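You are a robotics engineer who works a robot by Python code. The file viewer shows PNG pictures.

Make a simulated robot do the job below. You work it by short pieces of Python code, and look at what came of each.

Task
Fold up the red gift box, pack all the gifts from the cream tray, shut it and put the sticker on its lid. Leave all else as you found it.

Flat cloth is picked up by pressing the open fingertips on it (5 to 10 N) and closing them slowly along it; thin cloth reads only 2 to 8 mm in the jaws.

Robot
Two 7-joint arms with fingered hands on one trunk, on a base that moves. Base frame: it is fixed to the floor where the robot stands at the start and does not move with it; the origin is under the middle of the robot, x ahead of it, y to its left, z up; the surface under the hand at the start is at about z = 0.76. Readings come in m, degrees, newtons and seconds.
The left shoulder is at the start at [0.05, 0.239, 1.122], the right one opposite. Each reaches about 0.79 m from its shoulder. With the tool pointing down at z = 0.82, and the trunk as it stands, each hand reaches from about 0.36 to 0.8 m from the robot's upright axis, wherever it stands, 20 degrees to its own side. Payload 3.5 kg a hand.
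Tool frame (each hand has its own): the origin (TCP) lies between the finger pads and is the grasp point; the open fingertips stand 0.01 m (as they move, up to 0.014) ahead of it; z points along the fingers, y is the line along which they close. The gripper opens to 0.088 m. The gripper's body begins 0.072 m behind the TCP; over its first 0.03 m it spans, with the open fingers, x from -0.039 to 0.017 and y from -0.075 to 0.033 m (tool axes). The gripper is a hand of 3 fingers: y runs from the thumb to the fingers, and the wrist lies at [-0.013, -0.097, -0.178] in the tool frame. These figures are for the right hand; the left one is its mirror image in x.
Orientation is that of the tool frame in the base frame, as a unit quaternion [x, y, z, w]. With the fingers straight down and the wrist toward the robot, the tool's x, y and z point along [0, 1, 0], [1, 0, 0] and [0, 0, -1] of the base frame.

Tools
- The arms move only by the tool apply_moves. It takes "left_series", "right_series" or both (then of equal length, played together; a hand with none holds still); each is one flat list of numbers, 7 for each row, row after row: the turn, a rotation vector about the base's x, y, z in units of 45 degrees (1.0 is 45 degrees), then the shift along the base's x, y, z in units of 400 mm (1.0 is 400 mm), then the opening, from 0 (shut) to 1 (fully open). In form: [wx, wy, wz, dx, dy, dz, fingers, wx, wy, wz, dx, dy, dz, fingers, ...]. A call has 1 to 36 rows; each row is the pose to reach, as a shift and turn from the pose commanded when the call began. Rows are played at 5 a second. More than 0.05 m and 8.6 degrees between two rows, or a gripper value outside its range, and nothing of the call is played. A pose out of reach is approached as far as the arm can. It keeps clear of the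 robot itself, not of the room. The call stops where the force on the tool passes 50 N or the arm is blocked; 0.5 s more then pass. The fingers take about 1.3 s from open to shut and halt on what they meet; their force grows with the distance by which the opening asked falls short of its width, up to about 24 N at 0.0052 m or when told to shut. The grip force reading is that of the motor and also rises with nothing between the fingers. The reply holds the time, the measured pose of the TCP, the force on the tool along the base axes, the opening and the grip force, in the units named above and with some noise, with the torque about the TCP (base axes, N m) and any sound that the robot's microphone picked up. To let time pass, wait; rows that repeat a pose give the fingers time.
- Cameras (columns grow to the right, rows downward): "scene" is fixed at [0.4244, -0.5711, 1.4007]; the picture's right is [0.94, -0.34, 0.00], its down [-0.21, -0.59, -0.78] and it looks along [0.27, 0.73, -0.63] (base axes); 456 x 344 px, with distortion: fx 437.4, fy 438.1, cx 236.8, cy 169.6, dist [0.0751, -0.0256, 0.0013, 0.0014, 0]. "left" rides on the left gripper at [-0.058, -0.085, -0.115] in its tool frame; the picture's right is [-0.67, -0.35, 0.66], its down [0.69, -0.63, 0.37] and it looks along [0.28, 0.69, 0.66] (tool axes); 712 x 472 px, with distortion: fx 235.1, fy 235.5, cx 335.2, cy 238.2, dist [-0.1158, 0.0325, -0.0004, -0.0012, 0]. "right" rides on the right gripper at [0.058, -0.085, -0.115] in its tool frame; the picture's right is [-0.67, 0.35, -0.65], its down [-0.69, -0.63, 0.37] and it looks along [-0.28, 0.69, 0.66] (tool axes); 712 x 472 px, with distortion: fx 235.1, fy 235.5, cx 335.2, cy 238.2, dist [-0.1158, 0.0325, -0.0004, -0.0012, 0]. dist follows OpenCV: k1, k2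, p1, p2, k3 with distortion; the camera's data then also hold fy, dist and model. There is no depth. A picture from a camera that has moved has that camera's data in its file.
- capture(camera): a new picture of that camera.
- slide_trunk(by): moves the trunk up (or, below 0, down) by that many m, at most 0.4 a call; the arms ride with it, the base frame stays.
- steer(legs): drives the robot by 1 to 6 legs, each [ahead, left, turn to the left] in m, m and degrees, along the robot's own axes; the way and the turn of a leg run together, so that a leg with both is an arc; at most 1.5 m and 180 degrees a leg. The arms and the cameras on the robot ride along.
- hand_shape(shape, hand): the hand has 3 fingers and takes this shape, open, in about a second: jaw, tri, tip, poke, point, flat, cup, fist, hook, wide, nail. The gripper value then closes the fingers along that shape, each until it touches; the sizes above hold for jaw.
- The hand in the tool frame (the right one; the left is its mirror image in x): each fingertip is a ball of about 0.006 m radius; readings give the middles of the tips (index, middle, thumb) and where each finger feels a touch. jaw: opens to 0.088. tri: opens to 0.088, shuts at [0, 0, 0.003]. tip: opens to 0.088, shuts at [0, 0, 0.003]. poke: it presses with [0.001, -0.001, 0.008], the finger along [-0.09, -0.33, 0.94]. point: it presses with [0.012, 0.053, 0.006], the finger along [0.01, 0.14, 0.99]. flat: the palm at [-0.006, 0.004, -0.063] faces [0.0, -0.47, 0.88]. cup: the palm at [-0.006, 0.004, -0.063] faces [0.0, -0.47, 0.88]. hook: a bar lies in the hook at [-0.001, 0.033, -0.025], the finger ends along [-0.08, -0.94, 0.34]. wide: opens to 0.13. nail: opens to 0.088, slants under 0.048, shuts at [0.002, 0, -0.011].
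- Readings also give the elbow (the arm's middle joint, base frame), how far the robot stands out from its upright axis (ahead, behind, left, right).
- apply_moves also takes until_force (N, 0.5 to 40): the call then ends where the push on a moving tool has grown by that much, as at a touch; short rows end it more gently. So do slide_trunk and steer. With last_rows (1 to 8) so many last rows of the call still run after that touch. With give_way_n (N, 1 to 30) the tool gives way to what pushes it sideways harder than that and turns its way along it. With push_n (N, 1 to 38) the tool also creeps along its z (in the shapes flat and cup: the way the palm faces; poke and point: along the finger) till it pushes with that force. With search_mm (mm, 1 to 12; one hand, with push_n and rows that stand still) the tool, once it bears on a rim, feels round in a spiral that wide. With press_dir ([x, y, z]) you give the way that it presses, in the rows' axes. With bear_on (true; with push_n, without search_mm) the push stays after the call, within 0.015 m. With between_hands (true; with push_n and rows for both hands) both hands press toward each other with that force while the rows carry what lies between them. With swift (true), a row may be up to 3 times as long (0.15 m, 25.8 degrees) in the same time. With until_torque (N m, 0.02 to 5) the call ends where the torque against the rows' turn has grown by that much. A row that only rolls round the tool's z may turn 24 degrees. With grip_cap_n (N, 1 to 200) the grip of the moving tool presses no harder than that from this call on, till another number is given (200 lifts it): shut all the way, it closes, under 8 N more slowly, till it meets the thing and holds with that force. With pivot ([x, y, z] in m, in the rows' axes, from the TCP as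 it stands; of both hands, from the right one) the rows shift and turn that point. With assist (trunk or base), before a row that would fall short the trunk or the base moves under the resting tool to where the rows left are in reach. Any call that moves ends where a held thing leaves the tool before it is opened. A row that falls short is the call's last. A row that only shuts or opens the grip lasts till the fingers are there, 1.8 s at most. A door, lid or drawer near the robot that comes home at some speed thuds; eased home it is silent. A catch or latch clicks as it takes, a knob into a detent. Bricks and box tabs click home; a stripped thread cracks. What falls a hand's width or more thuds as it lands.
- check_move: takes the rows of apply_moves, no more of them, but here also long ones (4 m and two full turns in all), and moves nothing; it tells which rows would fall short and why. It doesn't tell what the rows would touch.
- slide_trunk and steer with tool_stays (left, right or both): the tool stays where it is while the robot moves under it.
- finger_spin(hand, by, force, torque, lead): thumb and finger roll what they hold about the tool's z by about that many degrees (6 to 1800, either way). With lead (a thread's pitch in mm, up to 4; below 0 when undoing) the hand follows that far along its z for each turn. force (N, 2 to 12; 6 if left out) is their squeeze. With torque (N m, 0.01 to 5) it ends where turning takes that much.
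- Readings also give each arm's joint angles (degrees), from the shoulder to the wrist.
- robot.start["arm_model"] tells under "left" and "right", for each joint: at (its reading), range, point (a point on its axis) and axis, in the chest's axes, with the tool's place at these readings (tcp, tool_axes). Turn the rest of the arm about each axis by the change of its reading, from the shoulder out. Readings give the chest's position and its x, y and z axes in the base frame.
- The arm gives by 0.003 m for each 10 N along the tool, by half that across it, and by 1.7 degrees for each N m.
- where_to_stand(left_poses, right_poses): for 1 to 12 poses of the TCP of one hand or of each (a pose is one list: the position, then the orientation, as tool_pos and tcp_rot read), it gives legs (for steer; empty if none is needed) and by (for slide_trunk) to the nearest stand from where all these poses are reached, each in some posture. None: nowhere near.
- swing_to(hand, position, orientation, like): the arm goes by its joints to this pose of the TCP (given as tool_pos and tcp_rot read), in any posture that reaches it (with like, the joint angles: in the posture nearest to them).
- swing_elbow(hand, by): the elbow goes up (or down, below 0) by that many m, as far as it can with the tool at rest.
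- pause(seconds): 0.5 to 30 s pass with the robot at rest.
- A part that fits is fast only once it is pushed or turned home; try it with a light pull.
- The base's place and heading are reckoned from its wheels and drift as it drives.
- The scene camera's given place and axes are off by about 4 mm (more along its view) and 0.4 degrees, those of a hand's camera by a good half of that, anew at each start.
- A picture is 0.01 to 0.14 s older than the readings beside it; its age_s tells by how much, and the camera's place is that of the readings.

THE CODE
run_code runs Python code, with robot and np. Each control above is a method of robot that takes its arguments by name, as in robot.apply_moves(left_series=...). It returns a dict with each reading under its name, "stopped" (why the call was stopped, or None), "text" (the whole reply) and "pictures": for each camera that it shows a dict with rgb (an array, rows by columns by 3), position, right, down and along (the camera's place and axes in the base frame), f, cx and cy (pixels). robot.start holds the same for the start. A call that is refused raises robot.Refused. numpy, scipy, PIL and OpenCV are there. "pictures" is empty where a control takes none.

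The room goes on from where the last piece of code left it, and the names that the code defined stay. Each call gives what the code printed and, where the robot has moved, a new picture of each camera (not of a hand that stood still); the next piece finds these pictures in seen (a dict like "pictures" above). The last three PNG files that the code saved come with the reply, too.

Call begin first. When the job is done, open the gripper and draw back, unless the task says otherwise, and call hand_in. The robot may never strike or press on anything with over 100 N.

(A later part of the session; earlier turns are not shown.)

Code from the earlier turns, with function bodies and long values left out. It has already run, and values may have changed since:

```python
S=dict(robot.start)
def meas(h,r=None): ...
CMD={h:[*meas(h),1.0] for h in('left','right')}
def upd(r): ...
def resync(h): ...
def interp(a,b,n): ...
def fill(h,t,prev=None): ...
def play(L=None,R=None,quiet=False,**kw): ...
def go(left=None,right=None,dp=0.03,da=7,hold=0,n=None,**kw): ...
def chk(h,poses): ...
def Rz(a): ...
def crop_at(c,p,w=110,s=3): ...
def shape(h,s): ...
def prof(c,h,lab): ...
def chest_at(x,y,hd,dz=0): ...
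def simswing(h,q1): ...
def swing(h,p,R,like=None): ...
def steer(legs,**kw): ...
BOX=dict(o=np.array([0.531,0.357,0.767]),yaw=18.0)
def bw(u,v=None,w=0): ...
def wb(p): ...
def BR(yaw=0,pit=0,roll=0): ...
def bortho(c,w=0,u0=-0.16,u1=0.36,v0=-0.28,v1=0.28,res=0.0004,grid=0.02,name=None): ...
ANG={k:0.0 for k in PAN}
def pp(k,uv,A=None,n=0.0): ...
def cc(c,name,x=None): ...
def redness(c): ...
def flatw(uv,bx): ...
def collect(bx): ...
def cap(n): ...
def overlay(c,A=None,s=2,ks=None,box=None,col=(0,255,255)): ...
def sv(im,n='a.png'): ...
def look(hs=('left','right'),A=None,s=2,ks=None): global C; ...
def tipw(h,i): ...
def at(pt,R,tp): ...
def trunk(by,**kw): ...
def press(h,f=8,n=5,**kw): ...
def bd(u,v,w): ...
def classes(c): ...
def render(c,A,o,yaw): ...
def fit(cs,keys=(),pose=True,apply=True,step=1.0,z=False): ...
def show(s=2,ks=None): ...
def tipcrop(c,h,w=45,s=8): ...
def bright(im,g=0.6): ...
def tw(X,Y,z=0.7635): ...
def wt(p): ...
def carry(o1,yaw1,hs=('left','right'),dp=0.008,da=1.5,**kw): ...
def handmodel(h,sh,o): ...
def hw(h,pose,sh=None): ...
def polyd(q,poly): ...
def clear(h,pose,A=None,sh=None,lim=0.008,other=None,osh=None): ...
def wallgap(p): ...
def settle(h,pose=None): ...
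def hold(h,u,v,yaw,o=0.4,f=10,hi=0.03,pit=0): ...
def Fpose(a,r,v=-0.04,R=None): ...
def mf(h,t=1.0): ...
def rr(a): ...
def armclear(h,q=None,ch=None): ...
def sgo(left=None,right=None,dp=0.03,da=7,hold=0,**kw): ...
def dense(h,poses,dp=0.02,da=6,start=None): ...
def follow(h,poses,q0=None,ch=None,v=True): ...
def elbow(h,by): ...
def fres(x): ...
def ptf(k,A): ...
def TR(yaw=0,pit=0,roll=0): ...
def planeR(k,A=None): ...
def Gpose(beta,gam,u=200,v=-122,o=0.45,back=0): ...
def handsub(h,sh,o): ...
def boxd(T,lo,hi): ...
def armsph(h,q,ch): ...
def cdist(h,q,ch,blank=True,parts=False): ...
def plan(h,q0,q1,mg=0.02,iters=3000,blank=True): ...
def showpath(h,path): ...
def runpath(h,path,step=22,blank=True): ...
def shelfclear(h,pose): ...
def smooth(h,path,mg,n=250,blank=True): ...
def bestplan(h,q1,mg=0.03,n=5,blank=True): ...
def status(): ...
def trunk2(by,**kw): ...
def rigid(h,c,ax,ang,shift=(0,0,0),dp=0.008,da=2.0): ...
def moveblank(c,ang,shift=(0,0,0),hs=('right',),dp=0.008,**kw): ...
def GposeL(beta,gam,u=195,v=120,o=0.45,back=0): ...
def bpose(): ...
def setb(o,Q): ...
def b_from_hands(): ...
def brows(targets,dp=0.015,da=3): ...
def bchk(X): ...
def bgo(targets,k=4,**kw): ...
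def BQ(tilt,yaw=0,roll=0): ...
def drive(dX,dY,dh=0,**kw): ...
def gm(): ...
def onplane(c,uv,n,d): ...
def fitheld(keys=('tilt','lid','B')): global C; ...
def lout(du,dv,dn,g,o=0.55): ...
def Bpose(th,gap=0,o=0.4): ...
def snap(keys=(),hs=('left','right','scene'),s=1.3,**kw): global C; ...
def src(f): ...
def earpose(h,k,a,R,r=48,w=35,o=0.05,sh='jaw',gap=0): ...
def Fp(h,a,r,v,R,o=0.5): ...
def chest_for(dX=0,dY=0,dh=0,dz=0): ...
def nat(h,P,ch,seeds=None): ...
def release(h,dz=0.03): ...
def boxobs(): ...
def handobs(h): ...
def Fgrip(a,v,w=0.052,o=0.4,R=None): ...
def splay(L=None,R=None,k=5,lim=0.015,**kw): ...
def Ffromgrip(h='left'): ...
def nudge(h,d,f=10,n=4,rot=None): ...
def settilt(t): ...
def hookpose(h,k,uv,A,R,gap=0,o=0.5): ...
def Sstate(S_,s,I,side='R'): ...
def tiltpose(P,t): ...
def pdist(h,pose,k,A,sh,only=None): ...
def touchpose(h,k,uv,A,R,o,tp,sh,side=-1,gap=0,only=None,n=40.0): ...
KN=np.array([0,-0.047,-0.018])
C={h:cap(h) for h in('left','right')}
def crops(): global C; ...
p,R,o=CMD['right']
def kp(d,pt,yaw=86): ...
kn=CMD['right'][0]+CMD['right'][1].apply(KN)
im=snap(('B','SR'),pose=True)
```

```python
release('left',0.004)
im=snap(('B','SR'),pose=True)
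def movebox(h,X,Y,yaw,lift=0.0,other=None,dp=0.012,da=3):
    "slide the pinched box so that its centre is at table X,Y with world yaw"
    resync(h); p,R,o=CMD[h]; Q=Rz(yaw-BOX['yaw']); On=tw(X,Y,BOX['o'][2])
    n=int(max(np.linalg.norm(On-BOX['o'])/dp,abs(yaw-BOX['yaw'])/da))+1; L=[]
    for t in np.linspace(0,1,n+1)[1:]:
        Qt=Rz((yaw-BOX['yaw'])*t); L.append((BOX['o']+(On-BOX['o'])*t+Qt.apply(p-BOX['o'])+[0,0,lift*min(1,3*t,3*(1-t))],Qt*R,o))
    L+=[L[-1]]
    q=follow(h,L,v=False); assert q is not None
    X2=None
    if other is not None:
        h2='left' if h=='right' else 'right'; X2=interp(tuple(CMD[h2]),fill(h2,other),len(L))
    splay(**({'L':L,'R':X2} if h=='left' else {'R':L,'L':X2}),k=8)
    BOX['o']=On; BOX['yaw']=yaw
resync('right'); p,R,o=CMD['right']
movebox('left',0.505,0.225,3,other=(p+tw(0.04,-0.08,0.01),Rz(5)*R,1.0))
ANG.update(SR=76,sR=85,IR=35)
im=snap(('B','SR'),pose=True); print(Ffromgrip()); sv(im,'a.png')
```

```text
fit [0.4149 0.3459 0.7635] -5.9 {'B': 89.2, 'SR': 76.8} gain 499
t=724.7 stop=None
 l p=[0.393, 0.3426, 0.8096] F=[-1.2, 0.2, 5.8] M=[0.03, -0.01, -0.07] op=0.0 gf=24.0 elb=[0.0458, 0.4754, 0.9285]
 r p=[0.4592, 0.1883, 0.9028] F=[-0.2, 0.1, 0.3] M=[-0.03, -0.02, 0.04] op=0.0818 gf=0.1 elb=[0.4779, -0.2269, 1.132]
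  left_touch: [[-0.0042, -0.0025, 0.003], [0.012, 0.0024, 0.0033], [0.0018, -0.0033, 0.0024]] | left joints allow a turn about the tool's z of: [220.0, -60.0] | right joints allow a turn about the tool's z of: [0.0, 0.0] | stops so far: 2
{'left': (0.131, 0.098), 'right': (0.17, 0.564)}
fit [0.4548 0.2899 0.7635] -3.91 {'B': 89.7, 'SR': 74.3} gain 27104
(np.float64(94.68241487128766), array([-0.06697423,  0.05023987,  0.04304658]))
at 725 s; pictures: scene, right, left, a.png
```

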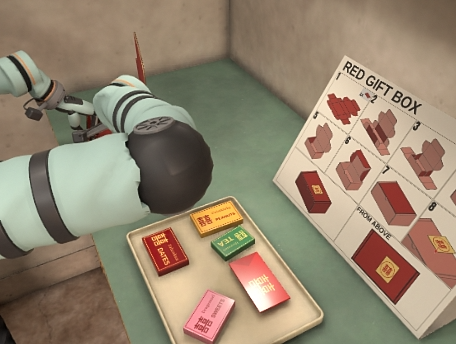

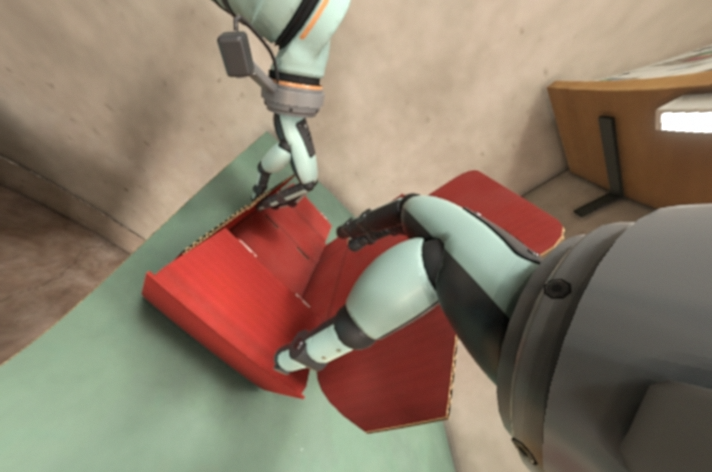

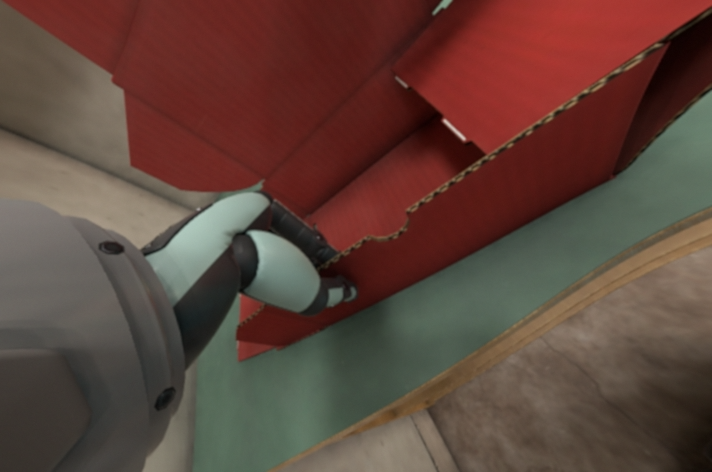

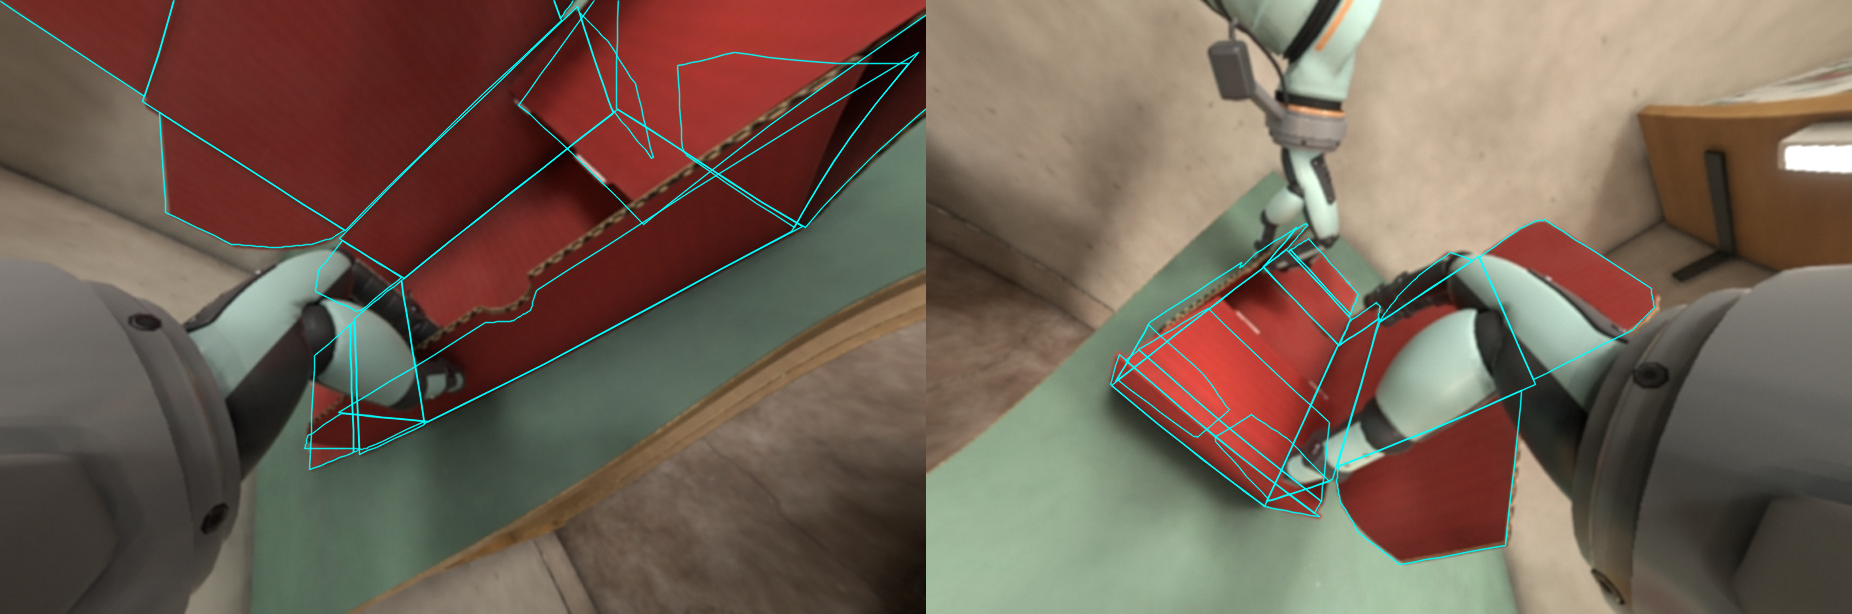

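```python
p,R,o=CMD['left']
go(left=(p+[0,0,0.009],R,0.0),dp=0.003,hold=2)
BOX['yaw']=4; 
im=snap(('SR',),pose=True,step=2)
go(left=(p+[0,0,0.002],R,0.0),dp=0.003,hold=1,quiet=True)
press('left',12,n=4,press_dir=[0,0,-1])
nudge('left',bd(-0.006,0,0),12)
im=snap(('B','SR'),pose=True); print(Ffromgrip()); ANG['F']=Ffromgrip()[0]; sv(np.hstack([overlay(C[h],s=1.3) for h in('left','right')]))
```

```text
t=728.7 stop=None
 l p=[0.3927, 0.343, 0.8166] F=[-0.3, -0.5, -0.3] M=[-0.02, 0.01, 0.03] op=0.0 gf=24.3 elb=[0.0459, 0.4753, 0.9323]
  left_touch: [[-0.0044, -0.0006, 0.0036], [0.0061, 0.0013, 0.0025], [-0.0004, -0.0033, 0.0016]] | left joints allow a turn about the tool's z of: [160.0, -50.0] | stops so far: 2
fit [0.4583 0.291  0.7635] -2.45 {'SR': 75.6} gain 12132
t=733.0 stop=None
 l p=[0.3917, 0.3422, 0.8084] F=[0.2, 0.7, 12.6] M=[0.02, -0.02, -0.04] op=0.0 gf=24.2 elb=[0.0445, 0.4755, 0.9303]
  left_touch: [[-0.004, -0.0004, 0.0029], [0.0119, 0.0004, 0.0025], [0.0017, -0.0031, 0.0014]] | left joints allow a turn about the tool's z of: [220.0, -60.0] | stops so far: 2
t=734.7 stop=None
 l p=[0.3882, 0.3422, 0.8092] F=[0.9, 0.1, 12.3] M=[0.02, -0.03, -0.01] op=0.0 gf=24.0 elb=[0.0423, 0.4736, 0.9288]
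  left_touch: [[-0.0037, -0.0011, 0.0029], [0.0127, 0.001, 0.004], [0.0023, -0.0041, 0.0019]] | left joints allow a turn about the tool's z of: [220.0, -50.0] | stops so far: 2
fit [0.4593 0.2976 0.7635] 2.5 {'B': 89.8, 'SR': 69.4} gain 17953
(np.float64(88.95479654877605), array([-0.07129465,  0.04989628,  0.04355619]))
at 735 s; pictures: scene, left, a.png
```

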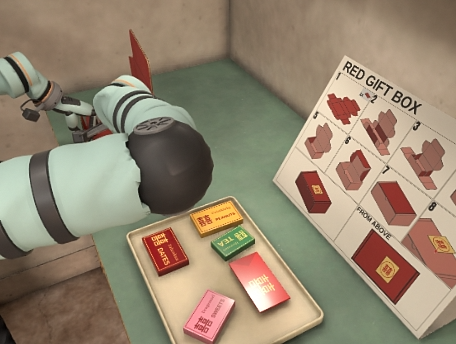

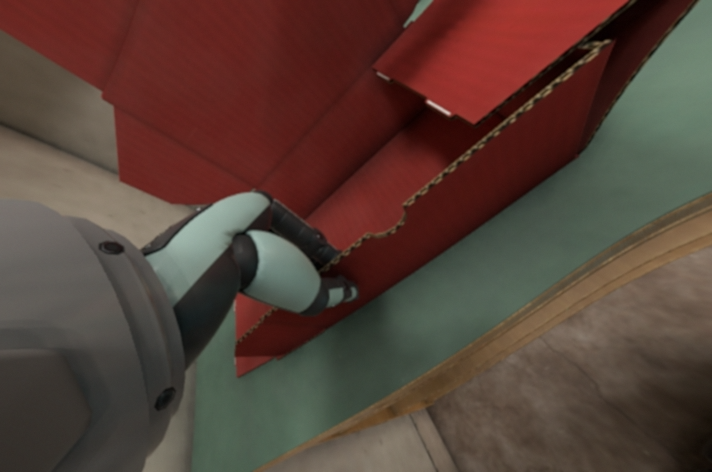

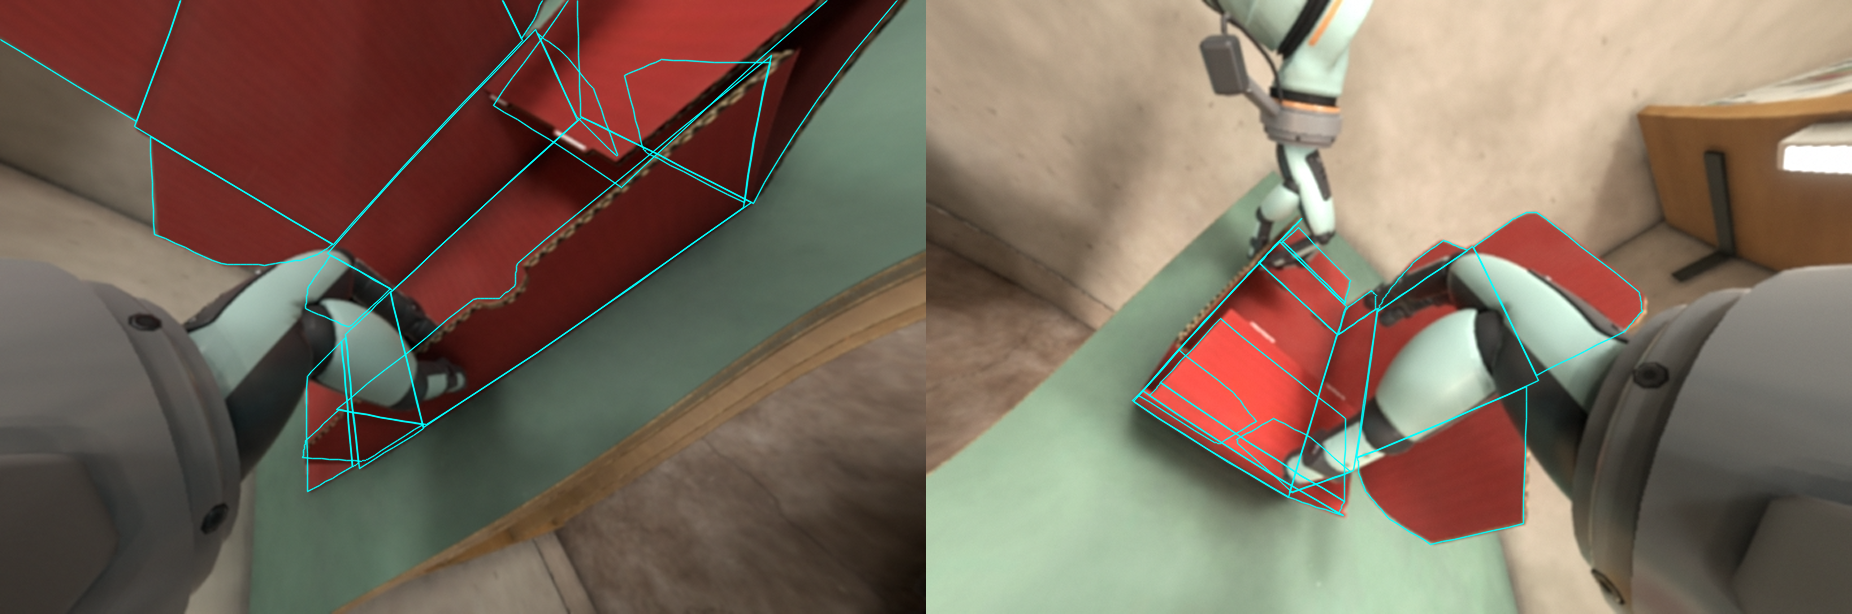

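```python
def ftip(h,o): return np.array([-0.002 if h=='right' else 0.002,np.interp(o,[0,0.4,1],[0.006,0.0235,0.050]),0.003])
def rollpath(h,side,yaw,u,tab):
    out=[]; sg=-1 if side=='R' else 1
    for S_,T,r,o,pt,gap in tab:
        s=min(90,T*0.8); A=Sstate(S_,s,T-s,side); R=BR(yaw,pt)
        P=touchpose(h,'I'+side,(u,sg*(190+r)),A,R,o,ftip(h,o),'jaw',-1,gap,['index','middle'],20); out.append(P)
        oh='left' if h=='right' else 'right'
        print(S_,T,wb(P[0]).round(3),clear(h,P,A,'jaw',0.01,other=CMD[oh],osh=S[oh+'_shape']))
    return out
TAB=[(70,108,52,0.9,-15,12),(70,108,52,0.9,-15,0),(78,106,52,0.9,-15,0),(86,108,52,0.85,-13,0),(88,122,52,0.75,-9,0),(88,138,52,0.62,-5,0),(88,152,52,0.48,-2,0),(88,161,52,0.34,0,0)]
RP=rollpath('right','R',88,-2,TAB)
FIN=(bw(-0.002,-0.1055,0.024),BR(88,0),0.0)
follow('right',RP+[FIN])
```

```text
70 108 [-0.006 -0.121  0.085] {}
70 108 [-0.006 -0.12   0.073] {'IR:index': 3, 'IR:middle': 3}
78 106 [-0.006 -0.11   0.07 ] {'IR:index': 3, 'IR:middle': 3}
86 108 [-0.005 -0.097  0.063] {'IR:index': 3, 'IR:middle': 3}
88 122 [-0.005 -0.094  0.052] {'IR:index': 3, 'IR:middle': 3}
88 138 [-0.005 -0.095  0.042] {'IR:index': 3, 'IR:middle': 3}
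88 152 [-0.005 -0.098  0.035] {'SR:thumb': 8, 'IR:index': 3, 'IR:middle': 2}
88 161 [-0.005 -0.098  0.031] {'eFR:thumb': 8, 'eBR:middle': 10, 'SR:thumb': 2, 'IR:index': 3, 'IR:middle': 2}
   [ 94.  57. -92. 109.  72. -21.  29.] marg 35 elb [ 0.48 -0.23  1.1 ] (0.117, 0.571)
   [ 92.  57. -92. 109.  70. -21.  30.] marg 35 elb [ 0.48 -0.23  1.09] (0.105, 0.571)
   [ 92.  54. -92. 107.  69. -21.  30.] marg 37 elb [ 0.48 -0.22  1.09] (0.101, 0.56)
   [ 94.  51. -93. 104.  72. -23.  30.] marg 40 elb [ 0.48 -0.2   1.09] (0.098, 0.544)
   [ 97.  48. -96. 101.  77. -25.  28.] marg 43 elb [ 0.48 -0.18  1.09] (0.124, 0.532)
   [ 99.  46. -99.  99.  83. -27.  26.] marg 45 elb [ 0.48 -0.17  1.1 ] (0.12, 0.525)
   [ 100.   45. -100.   97.   86.  -29.   25.] marg 47 elb [ 0.48 -0.16  1.1 ] (0.116, 0.521)
   [ 100.   44. -101.   96.   89.  -31.   24.] marg 46 elb [ 0.48 -0.15  1.1 ] (0.115, 0.517)
   [  99.   44. -101.   97.   88.  -30.   23.] marg 46 elb [ 0.48 -0.16  1.1 ] (0.107, 0.524)
at 735 s; pictures: none, as the robot has not moved
```

```python
resync('right')
splay(R=dense('right',RP[:1],dp=0.015),quiet=True)
for P in RP[1:]:
    r_=splay(R=dense('right',[P],dp=0.005)+[P],quiet=True,k=12); print(wb(P[0]).round(3),S['right_wrist_force'],S['right_opening'],S['right_finger_force'],S.get('right_touch'))
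ANG.update(SR=88,sR=90,IR=71)
im=snap(('B',),pose=True); sv(im,'a.png')
```

```text
[-0.006 -0.12   0.073] [-0.2, -0.3, -0.2] 0.0804 0.2 [None, None, [-0.002, -0.0522, -0.0126]]
[-0.006 -0.11   0.07 ] [-0.5, 0.7, -0.5] 0.0804 0.1 [None, None, [-0.002, -0.0522, -0.0126]]
[-0.005 -0.097  0.063] [0.4, 1.9, 2.7] 0.0752 12.1 [[0.0047, 0.0405, 0.0081], [-0.0119, 0.0431, 0.0102], [0.0009, -0.0309, -0.0033]]
[-0.005 -0.094  0.052] [-0.3, 4.1, 12.2] 0.0624 7.3 [[0.0053, 0.0373, 0.0074], [-0.0119, 0.0414, 0.0095], [-0.0001, -0.0266, 0.0028]]
[-0.005 -0.095  0.042] [-0.6, 5.6, 8.0] 0.0523 4.9 [[0.005, 0.0343, 0.0066], [-0.0114, 0.0383, 0.009], [-0.0003, -0.0219, 0.0025]]
t=746.1 stop=stopped in row 3 (right hand): the held thing left the tool; the commanded pose is now the measured one
 r p=[0.4559, 0.2013, 0.8027] F=[0.5, 1.1, 0.8] M=[0.03, 0.0, 0.0] op=0.0451 gf=4.7 elb=[0.4807, -0.1629, 1.103]
  left_touch: [[-0.0053, 0.0006, 0.0042], [0.008, 0.0023, 0.0028], [-0.0001, -0.0014, 0.0021]] | right_touch: [[0.0044, 0.0274, 0.007], [-0.0086, 0.0277, 0.0061], -] | right joints allow a turn about the tool's z of: [0.0, 0.0] | stops so far: 2 | stopped in row 3 (right hand): the held thing left the tool; the commanded pose is now the measured one
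HALT at row 12 {'right': (0.123, 0.522)}
t=746.1 stop=stopped in row 3 (right hand): the held thing left the tool; the commanded pose is now the measured one
 l p=[0.3877, 0.342, 0.8089] F=[1.8, -1.2, 10.7] M=[0.04, -0.02, 0.01] op=0.0 gf=23.7 elb=[0.0418, 0.4775, 0.9277]
 r p=[0.4559, 0.2013, 0.8027] F=[0.5, 1.1, 0.8] M=[0.03, 0.0, 0.0] op=0.0451 gf=4.7 elb=[0.4807, -0.1629, 1.103]
  left_touch: [[-0.0053, 0.0006, 0.0042], [0.008, 0.0023, 0.0028], [-0.0001, -0.0014, 0.0021]] | right_touch: [[0.0044, 0.0274, 0.007], [-0.0086, 0.0277, 0.0061], -] | right joints allow a turn about the tool's z of: [0.0, 0.0] | stops so far: 2 | stopped in row 3 (right hand): the held thing left the tool; the commanded pose is now the measured one
Traceback (most recent call last):
  File "code152", line 4, in <module>
    r_=splay(R=dense('right',[P],dp=0.005)+[P],quiet=True,k=12); print(wb(P[0]).round(3),S['right_wrist_force'],S['right_opening'],S['right_finger_force'],S.get('right_touch'))
  File "code124", line 13, in splay
    print('HALT at row',i+k,ac); brief(r); raise RuntimeError('halt')
                                           ^^^^^^^^^^^^^^^^^^^^^^^^^^
RuntimeError: halt
at 746 s; pictures: scene, right
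```

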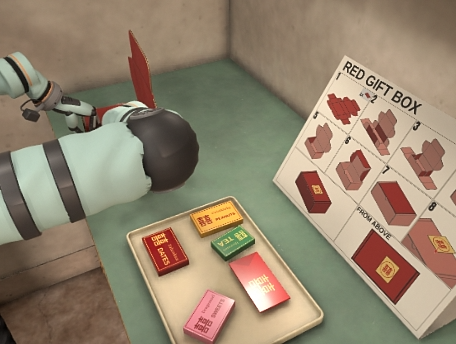

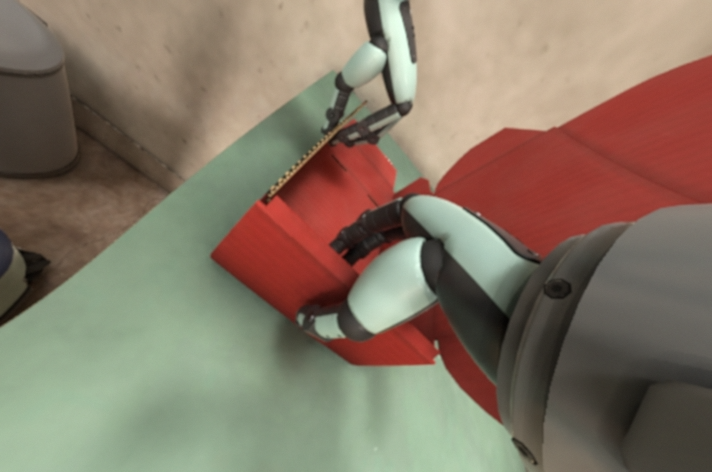

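```python
resync('right'); print(CMD['right'][2],S['right_opening'],wb(tipw('right',0)),wb(tipw('right',2)))
ANG.update(SR=88,sR=90,IR=58)
im=snap(('B','SR'),pose=True); sv(im,'a.png'); sv(crops(),'b.png')
```

```text
0.48 0.0451 [-0.01197441 -0.06474186  0.03698175] [-0.00828096 -0.11949334  0.03631518]
fit [0.4573 0.2978 0.7635] 2.89 {'B': 89.3, 'SR': 85.8} gain 1442
at 747 s; pictures: a.png, b.png
```

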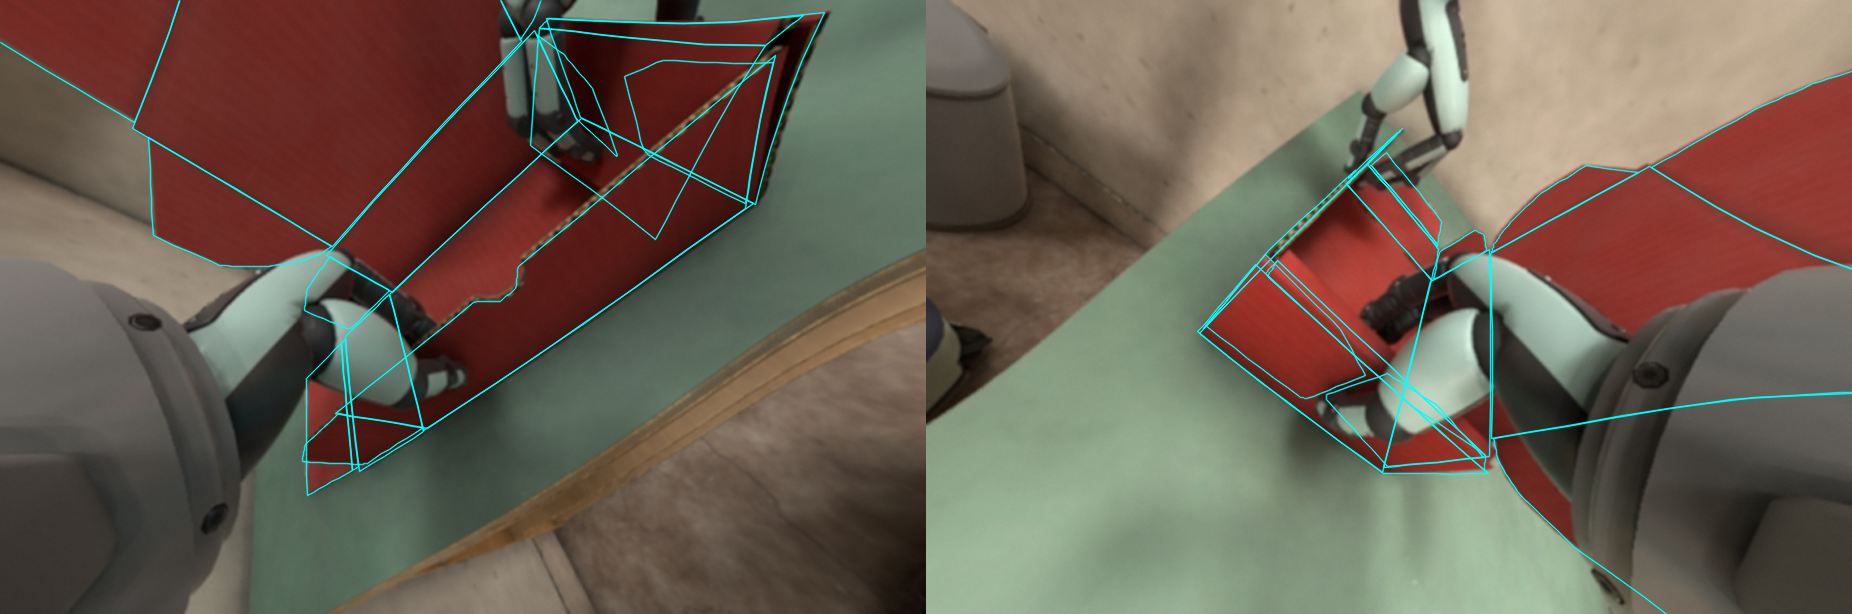

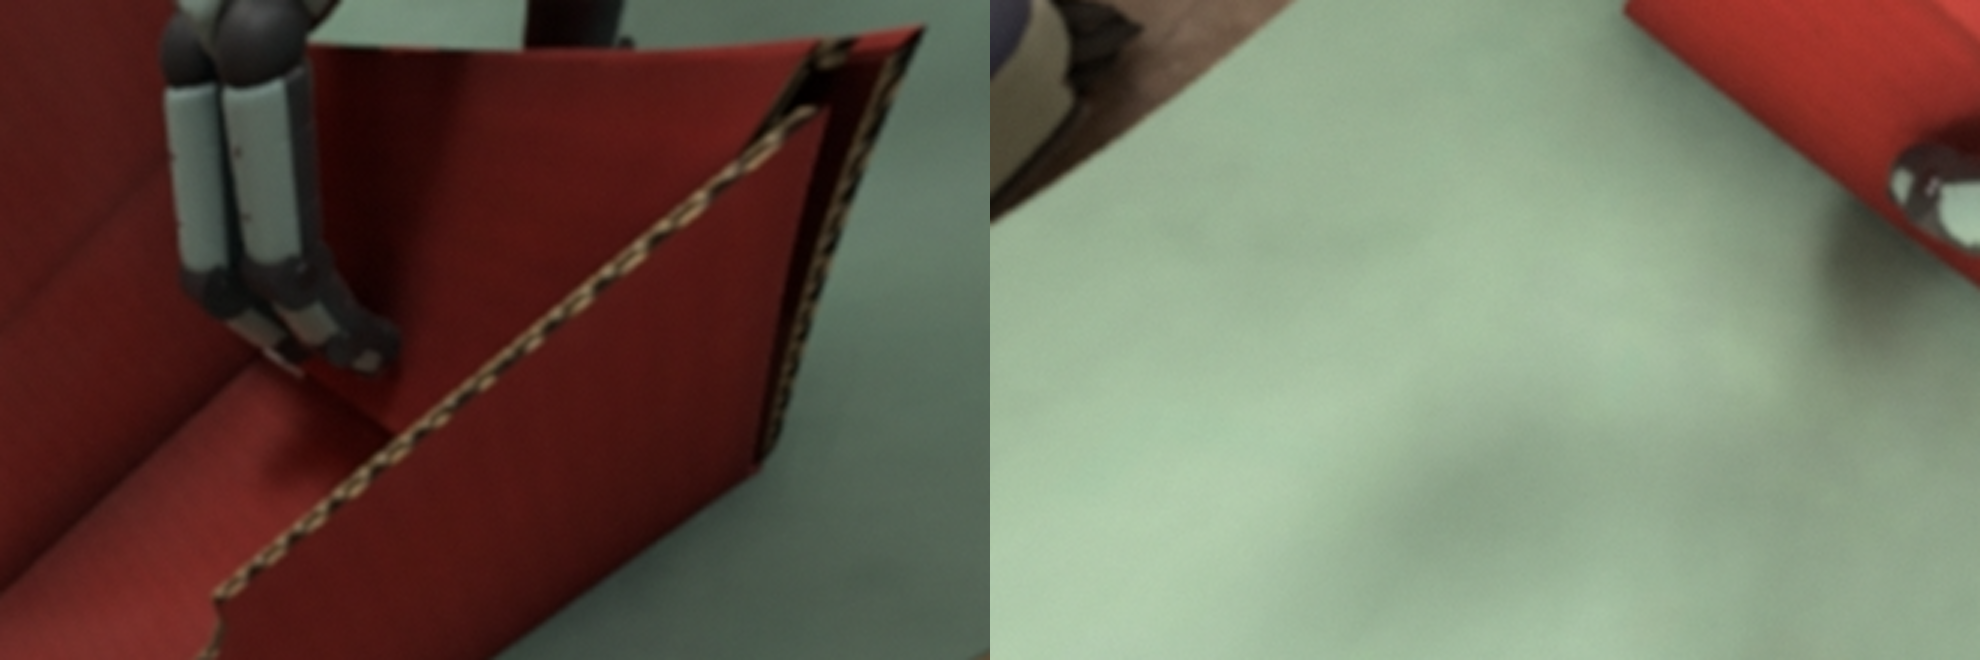

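```python
def step(h,P,dp=0.004,hold=2,**kw):
    for tr in range(3):
        r_=play(**{h[0].upper():dense(h,[P],dp=dp)+[P]*hold},quiet=True,**kw)
        if not (r_['stopped'] and 'held thing' in r_['stopped']): break
    ex=[l for l in r_['text'].split('\n') if any(w in l for w in('click','sound','hear','thud','crack'))]
    print(wb(meas(h)[0]).round(4),S[h+'_wrist_force'],S[h+'_opening'],S[h+'_finger_force'],r_['stopped'],ex)
    return r_
for v,w,o in ((-0.096,0.032,0.42),(-0.099,0.028,0.33),(-0.102,0.026,0.26),(-0.104,0.025,0.2),(-0.105,0.025,0.14)):
    r_=step('right',(bw(-0.002,v,w),BR(88,0),o))
print(r_['text'])
sv(crops(),'b.png')
```

```text
[-0.0018 -0.0961  0.0331] [-0.5, 0.1, 0.5] 0.0364 0.0 None []
[-0.0018 -0.0991  0.0292] [1.0, -1.3, 1.3] 0.0226 2.8 None []
[-0.0013 -0.1019  0.0253] [-0.6, 1.0, 0.1] 0.0226 0.1 None []
[-0.0015 -0.1048  0.025 ] [-0.6, -1.5, 0.2] 0.0149 3.3 None []
[-0.0016 -0.1051  0.0249] [-0.7, 0.1, 2.3] 0.0117 2.7 None []
t: 753.6
left_tool_pos: [0.3873, 0.3441, 0.808]
left_tcp_rot: [0.648, 0.762, 0.0, 0.007]
left_wrist_force: [0.6, 3.6, 12.5]
left_mean force: [0.83, 4.07, 11.88]
left_still pressing with: 12
left_moment: [0.05, 0.0, 0.01]
left_opening: 0.0
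left_finger_force: 24.4
left_shape: jaw
left_fingertips: [[-0.005, 0.002, 0.0027], [0.0082, 0.0041, 0.0021], [0.0006, -0.0062, 0.0018]]
left_touch: [[-0.0054, -0.0006, 0.0027], [0.0081, 0.0011, 0.002], [-0.0005, -0.0028, 0.0029]]
left_joint angles: [47.6, 51.6, -36.3, 118.2, 66.1, -91.6, 70.7]
left_elbow: [0.0398, 0.4792, 0.9249]
right_tool_pos: [0.461, 0.1927, 0.7884]
right_tcp_rot: [-0.008, 1.0, 0.002, 0.001]
right_wrist_force: [-0.7, 0.1, 2.3]
right_mean force: [-0.15, -0.81, 2.03]
right_moment: [0.02, -0.01, -0.02]
right_opening: 0.0117
right_finger_force: 2.7
right_shape: jaw
right_fingertips: [[0.0055, 0.0116, 0.0025], [-0.0082, 0.0118, 0.0022], [-0.0002, -0.007, 0.0011]]
right_touch: [[0.0047, 0.0067, 0.0032], [-0.009, 0.0078, 0.0032], [0.0007, -0.0024, 0.0003]]
right_joint angles: [99.8, 45.5, -100.5, 97.9, 88.2, -30.2, 22.9]
right_elbow: [0.4825, -0.1605, 1.099]
right joints allow a turn about the tool's z of: [0.0, 0.0]
trunk travel left (down, up): [-0.161, 0.294]
robot x, y, heading: [-0.012, -0.0293, 26.2]
stands out: [0.566, 0.265, 0.508, 0.405]
chest position: [0.0234, -0.012, 1.0798]
chest axes: [[0.8751, 0.427, -0.2277], [-0.4387, 0.8986, -0.0006], [0.2044, 0.1004, 0.9737]]
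stops so far: 2
at 754 s; pictures: scene, right, b.png
```

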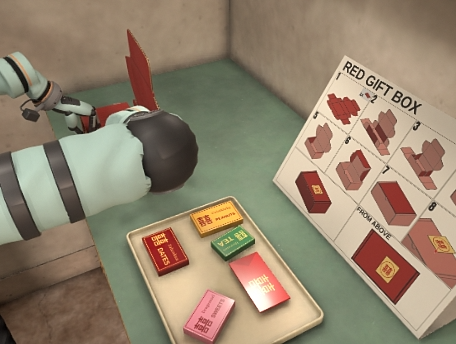

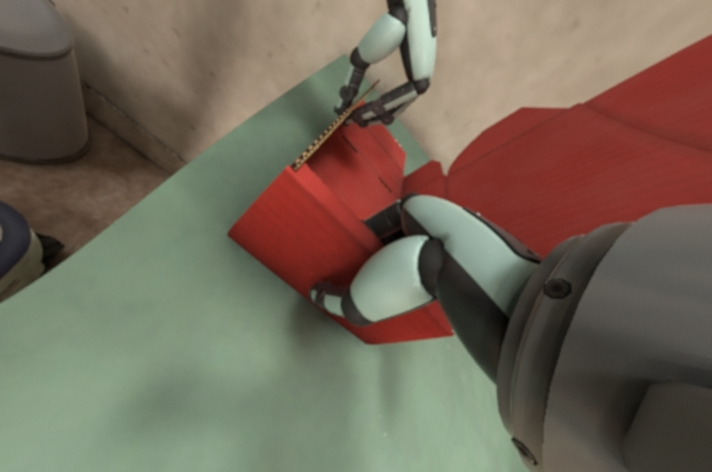

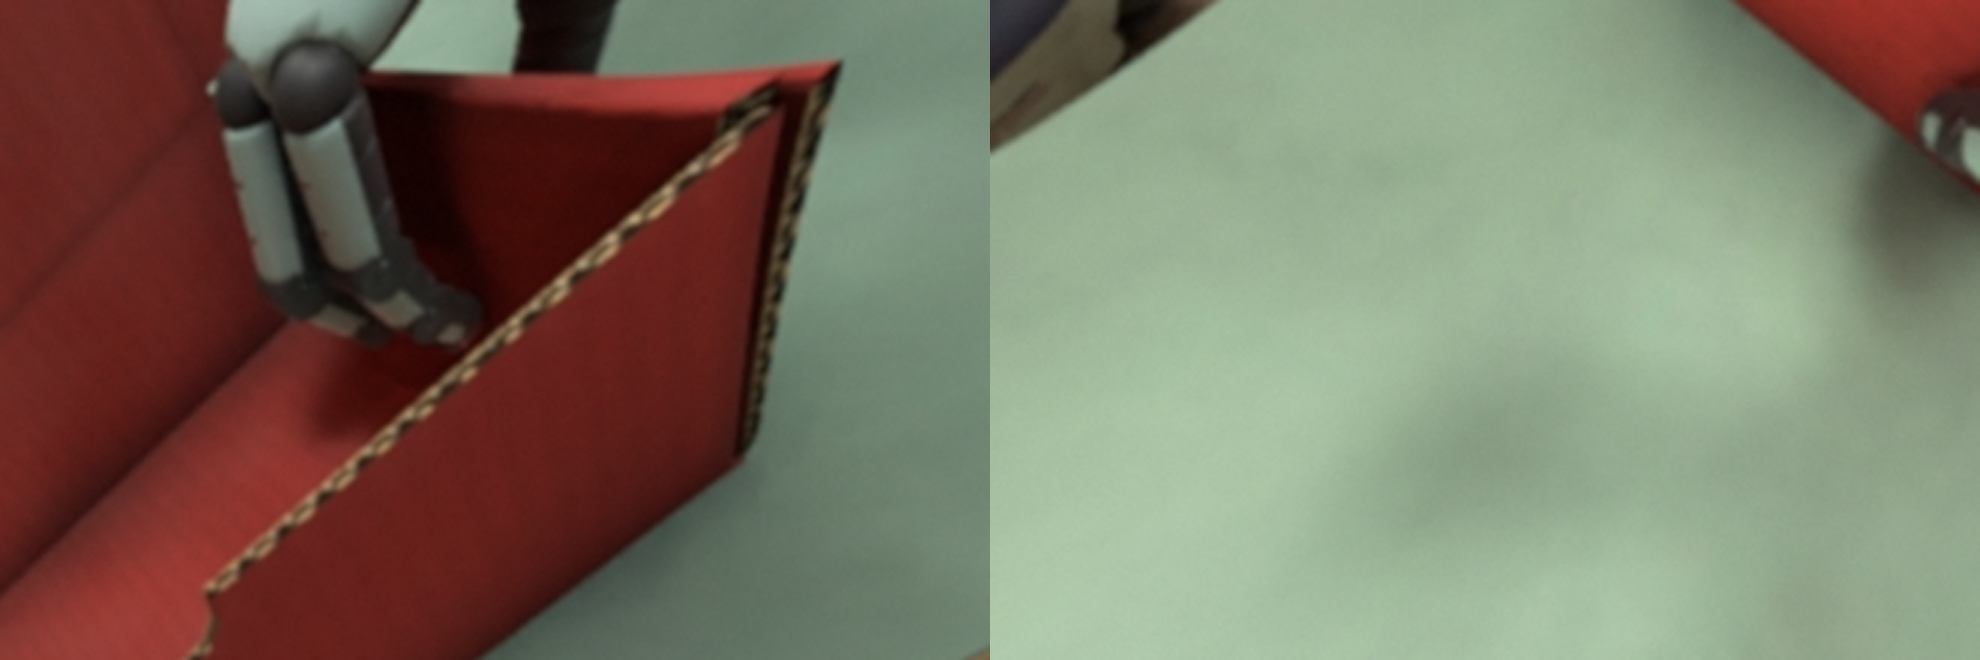

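```python
r_=play(R=[(CMD['right'][0],CMD['right'][1],0.0)]*4)
print([k for k in r_.keys() if not k.startswith(('left','right'))])
print(S['right_opening'],S['right_finger_force'])
robot.pause(seconds=1)
a=crops()
r_=play(R=[(CMD['right'][0],CMD['right'][1],0.45)]*4)
sv(np.vstack([a[:,:990],crops()[:,:990]]),'b.png')
```

```text
t=754.7 stop=None
 r p=[0.4603, 0.193, 0.7891] F=[-2.0, -1.2, -0.3] M=[0.04, -0.01, 0.08] op=0.0097 gf=24.6 elb=[0.4826, -0.1617, 1.0997]
  left_touch: [[-0.0051, 0.0002, 0.0035], [0.008, 0.0014, 0.0014], [-0.0001, -0.0031, 0.0016]] | right_touch: [[0.0022, 0.0071, 0.0015], [-0.0097, 0.0085, 0.0023], [0.0005, -0.0015, 0.0009]] | right joints allow a turn about the tool's z of: [0.0, 0.0] | stops so far: 2
['stopped', 'text', 't', 'trunk travel left (down, up)', 'robot x, y, heading', 'stands out', 'chest position', 'chest axes', 'stops so far', 'pictures']
0.0097 24.6
t=757.7 stop=None
 r p=[0.4607, 0.1934, 0.7889] F=[0.2, 0.6, -0.5] M=[0.02, 0.0, 0.05] op=0.0403 gf=0.1 elb=[0.4817, -0.1601, 1.1004]
  left_touch: [[-0.0059, -0.0007, 0.0034], [0.0083, 0.0011, 0.0018], [-0.0005, -0.0033, 0.0025]] | right_touch: [[0.0054, 0.0196, 0.0049], -, -] | right joints allow a turn about the tool's z of: [0.0, 0.0] | stops so far: 2
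at 758 s; pictures: scene, right, b.png
```

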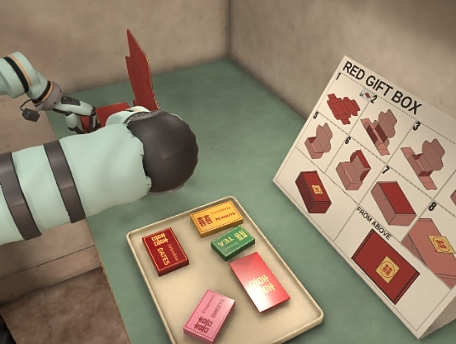

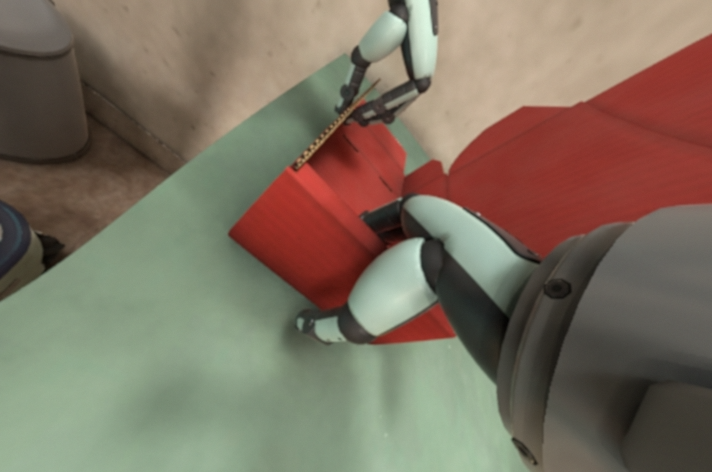

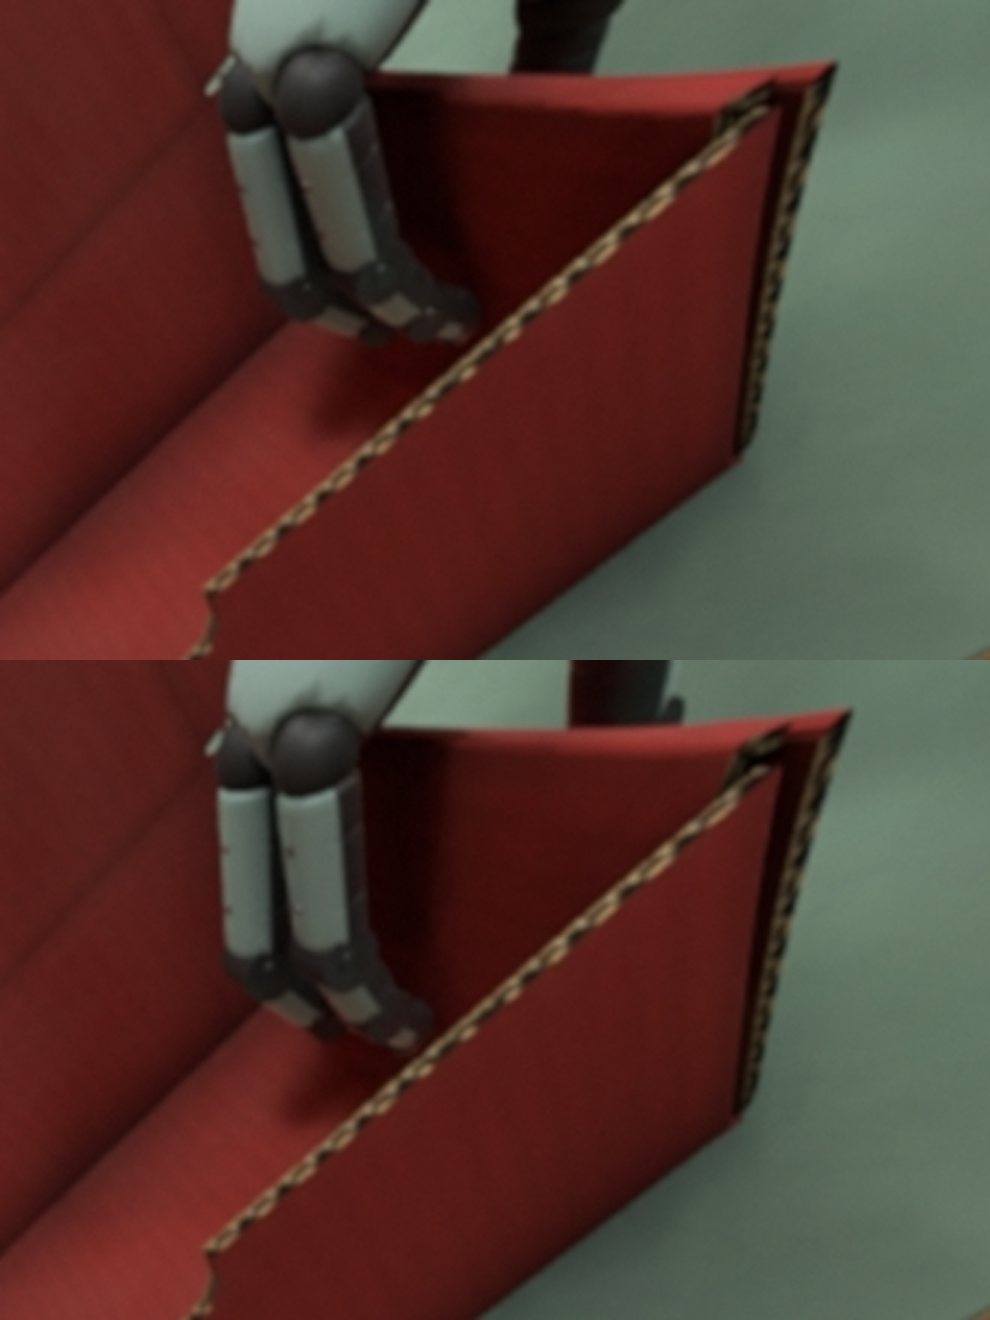

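```python
_upd0=upd
KNOWN=('t:','left_','right_','trunk travel','robot x','stands out','chest ','left joints','right joints','stops so far','left fingertips','right fingertips')
def upd(r):
    _upd0(r)
    for l in r['text'].split('\n'):
        if l.strip() and not l.startswith(KNOWN) and not l.startswith(('stopped','left hand out','right hand out')): print('   >>',l)
print(Ffromgrip())
step('right',(bw(-0.002,-0.104,0.032),BR(88,0),0.25))
step('right',(bw(-0.002,-0.105,0.032),BR(88,0),0.0),grip_cap_n=12,hold=3)
for w in (0.029,0.026,0.023,0.020):
    step('right',(bw(-0.002,-0.105,w),BR(88,0),0.0),dp=0.002)
sv(crops()[:,:990],'b.png')
```

```text
(np.float64(91.94158276897363), array([-0.06906677,  0.05077707,  0.04227813]))
[-0.0019 -0.1052  0.0322] [0.4, -0.5, 2.1] 0.0152 7.3 None []
[-0.0021 -0.105   0.0325] [0.5, 0.3, 2.7] 0.0128 11.6 None []
[-0.002  -0.1049  0.032 ] [0.4, 1.1, 6.2] 0.0122 12.6 None []
[-0.0027 -0.1045  0.0306] [0.5, 1.3, 12.2] 0.0116 12.2 None []
[-0.0024 -0.1037  0.0307] [1.3, 0.5, 14.0] 0.0116 11.9 None []
[-0.0024 -0.1044  0.0255] [1.3, 0.2, 14.7] 0.0117 12.5 None []
at 764 s; pictures: scene, right, b.png
```

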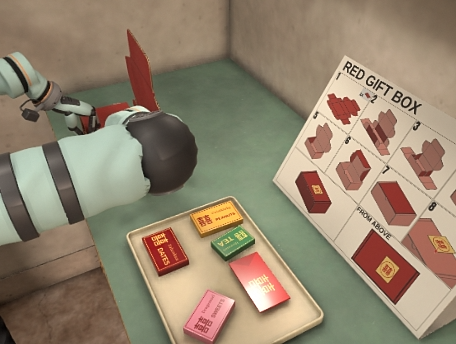

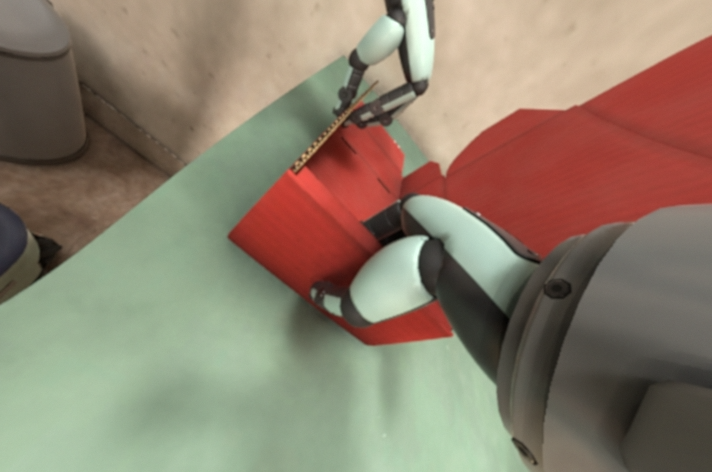

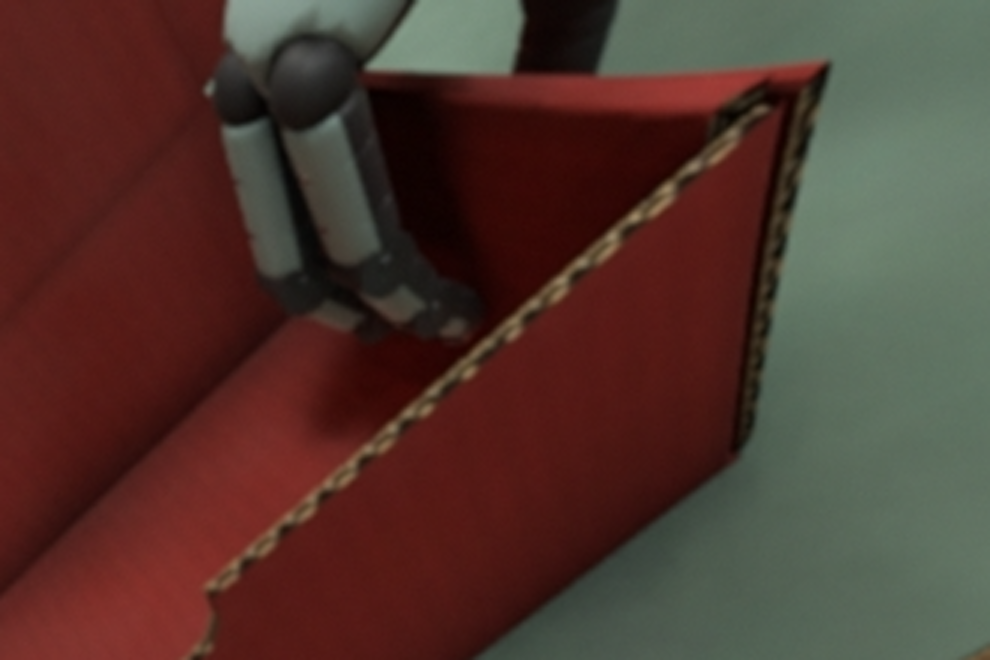

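```python
step('right',(bw(-0.002,-0.105,0.020),BR(88,0),0.0),grip_cap_n=200,hold=4)
step('right',(bw(-0.002,-0.105,0.017),BR(88,0),0.0),dp=0.002,hold=2)
step('right',(bw(-0.002,-0.105,0.014),BR(88,0),0.0),dp=0.002,hold=2)
a=crops()
print(S['right_fingertips'],S['right_touch'])
sv(a[:,:990],'b.png')
```

```text
[-0.0029 -0.1059  0.0262] [-0.9, -1.9, 12.3] 0.0095 23.7 None []
  !! off right [-0.0008 -0.0011  0.0087] 0.5
[-0.0028 -0.1061  0.0257] [-1.2, -0.1, 17.6] 0.0096 23.8 None []
[-0.0023 -0.1027  0.0174] [-3.7, -1.1, 28.6] 0.0106 24.2 None []
[[0.0057, 0.007, 0.0015], [-0.009, 0.0088, 0.0011], [0.0003, -0.0077, 0.001]] [[0.0064, 0.0053, 0.0025], [-0.009, 0.0053, 0.0008], [-0.0003, -0.0043, 0.0006]]
at 768 s; pictures: scene, right, b.png
```

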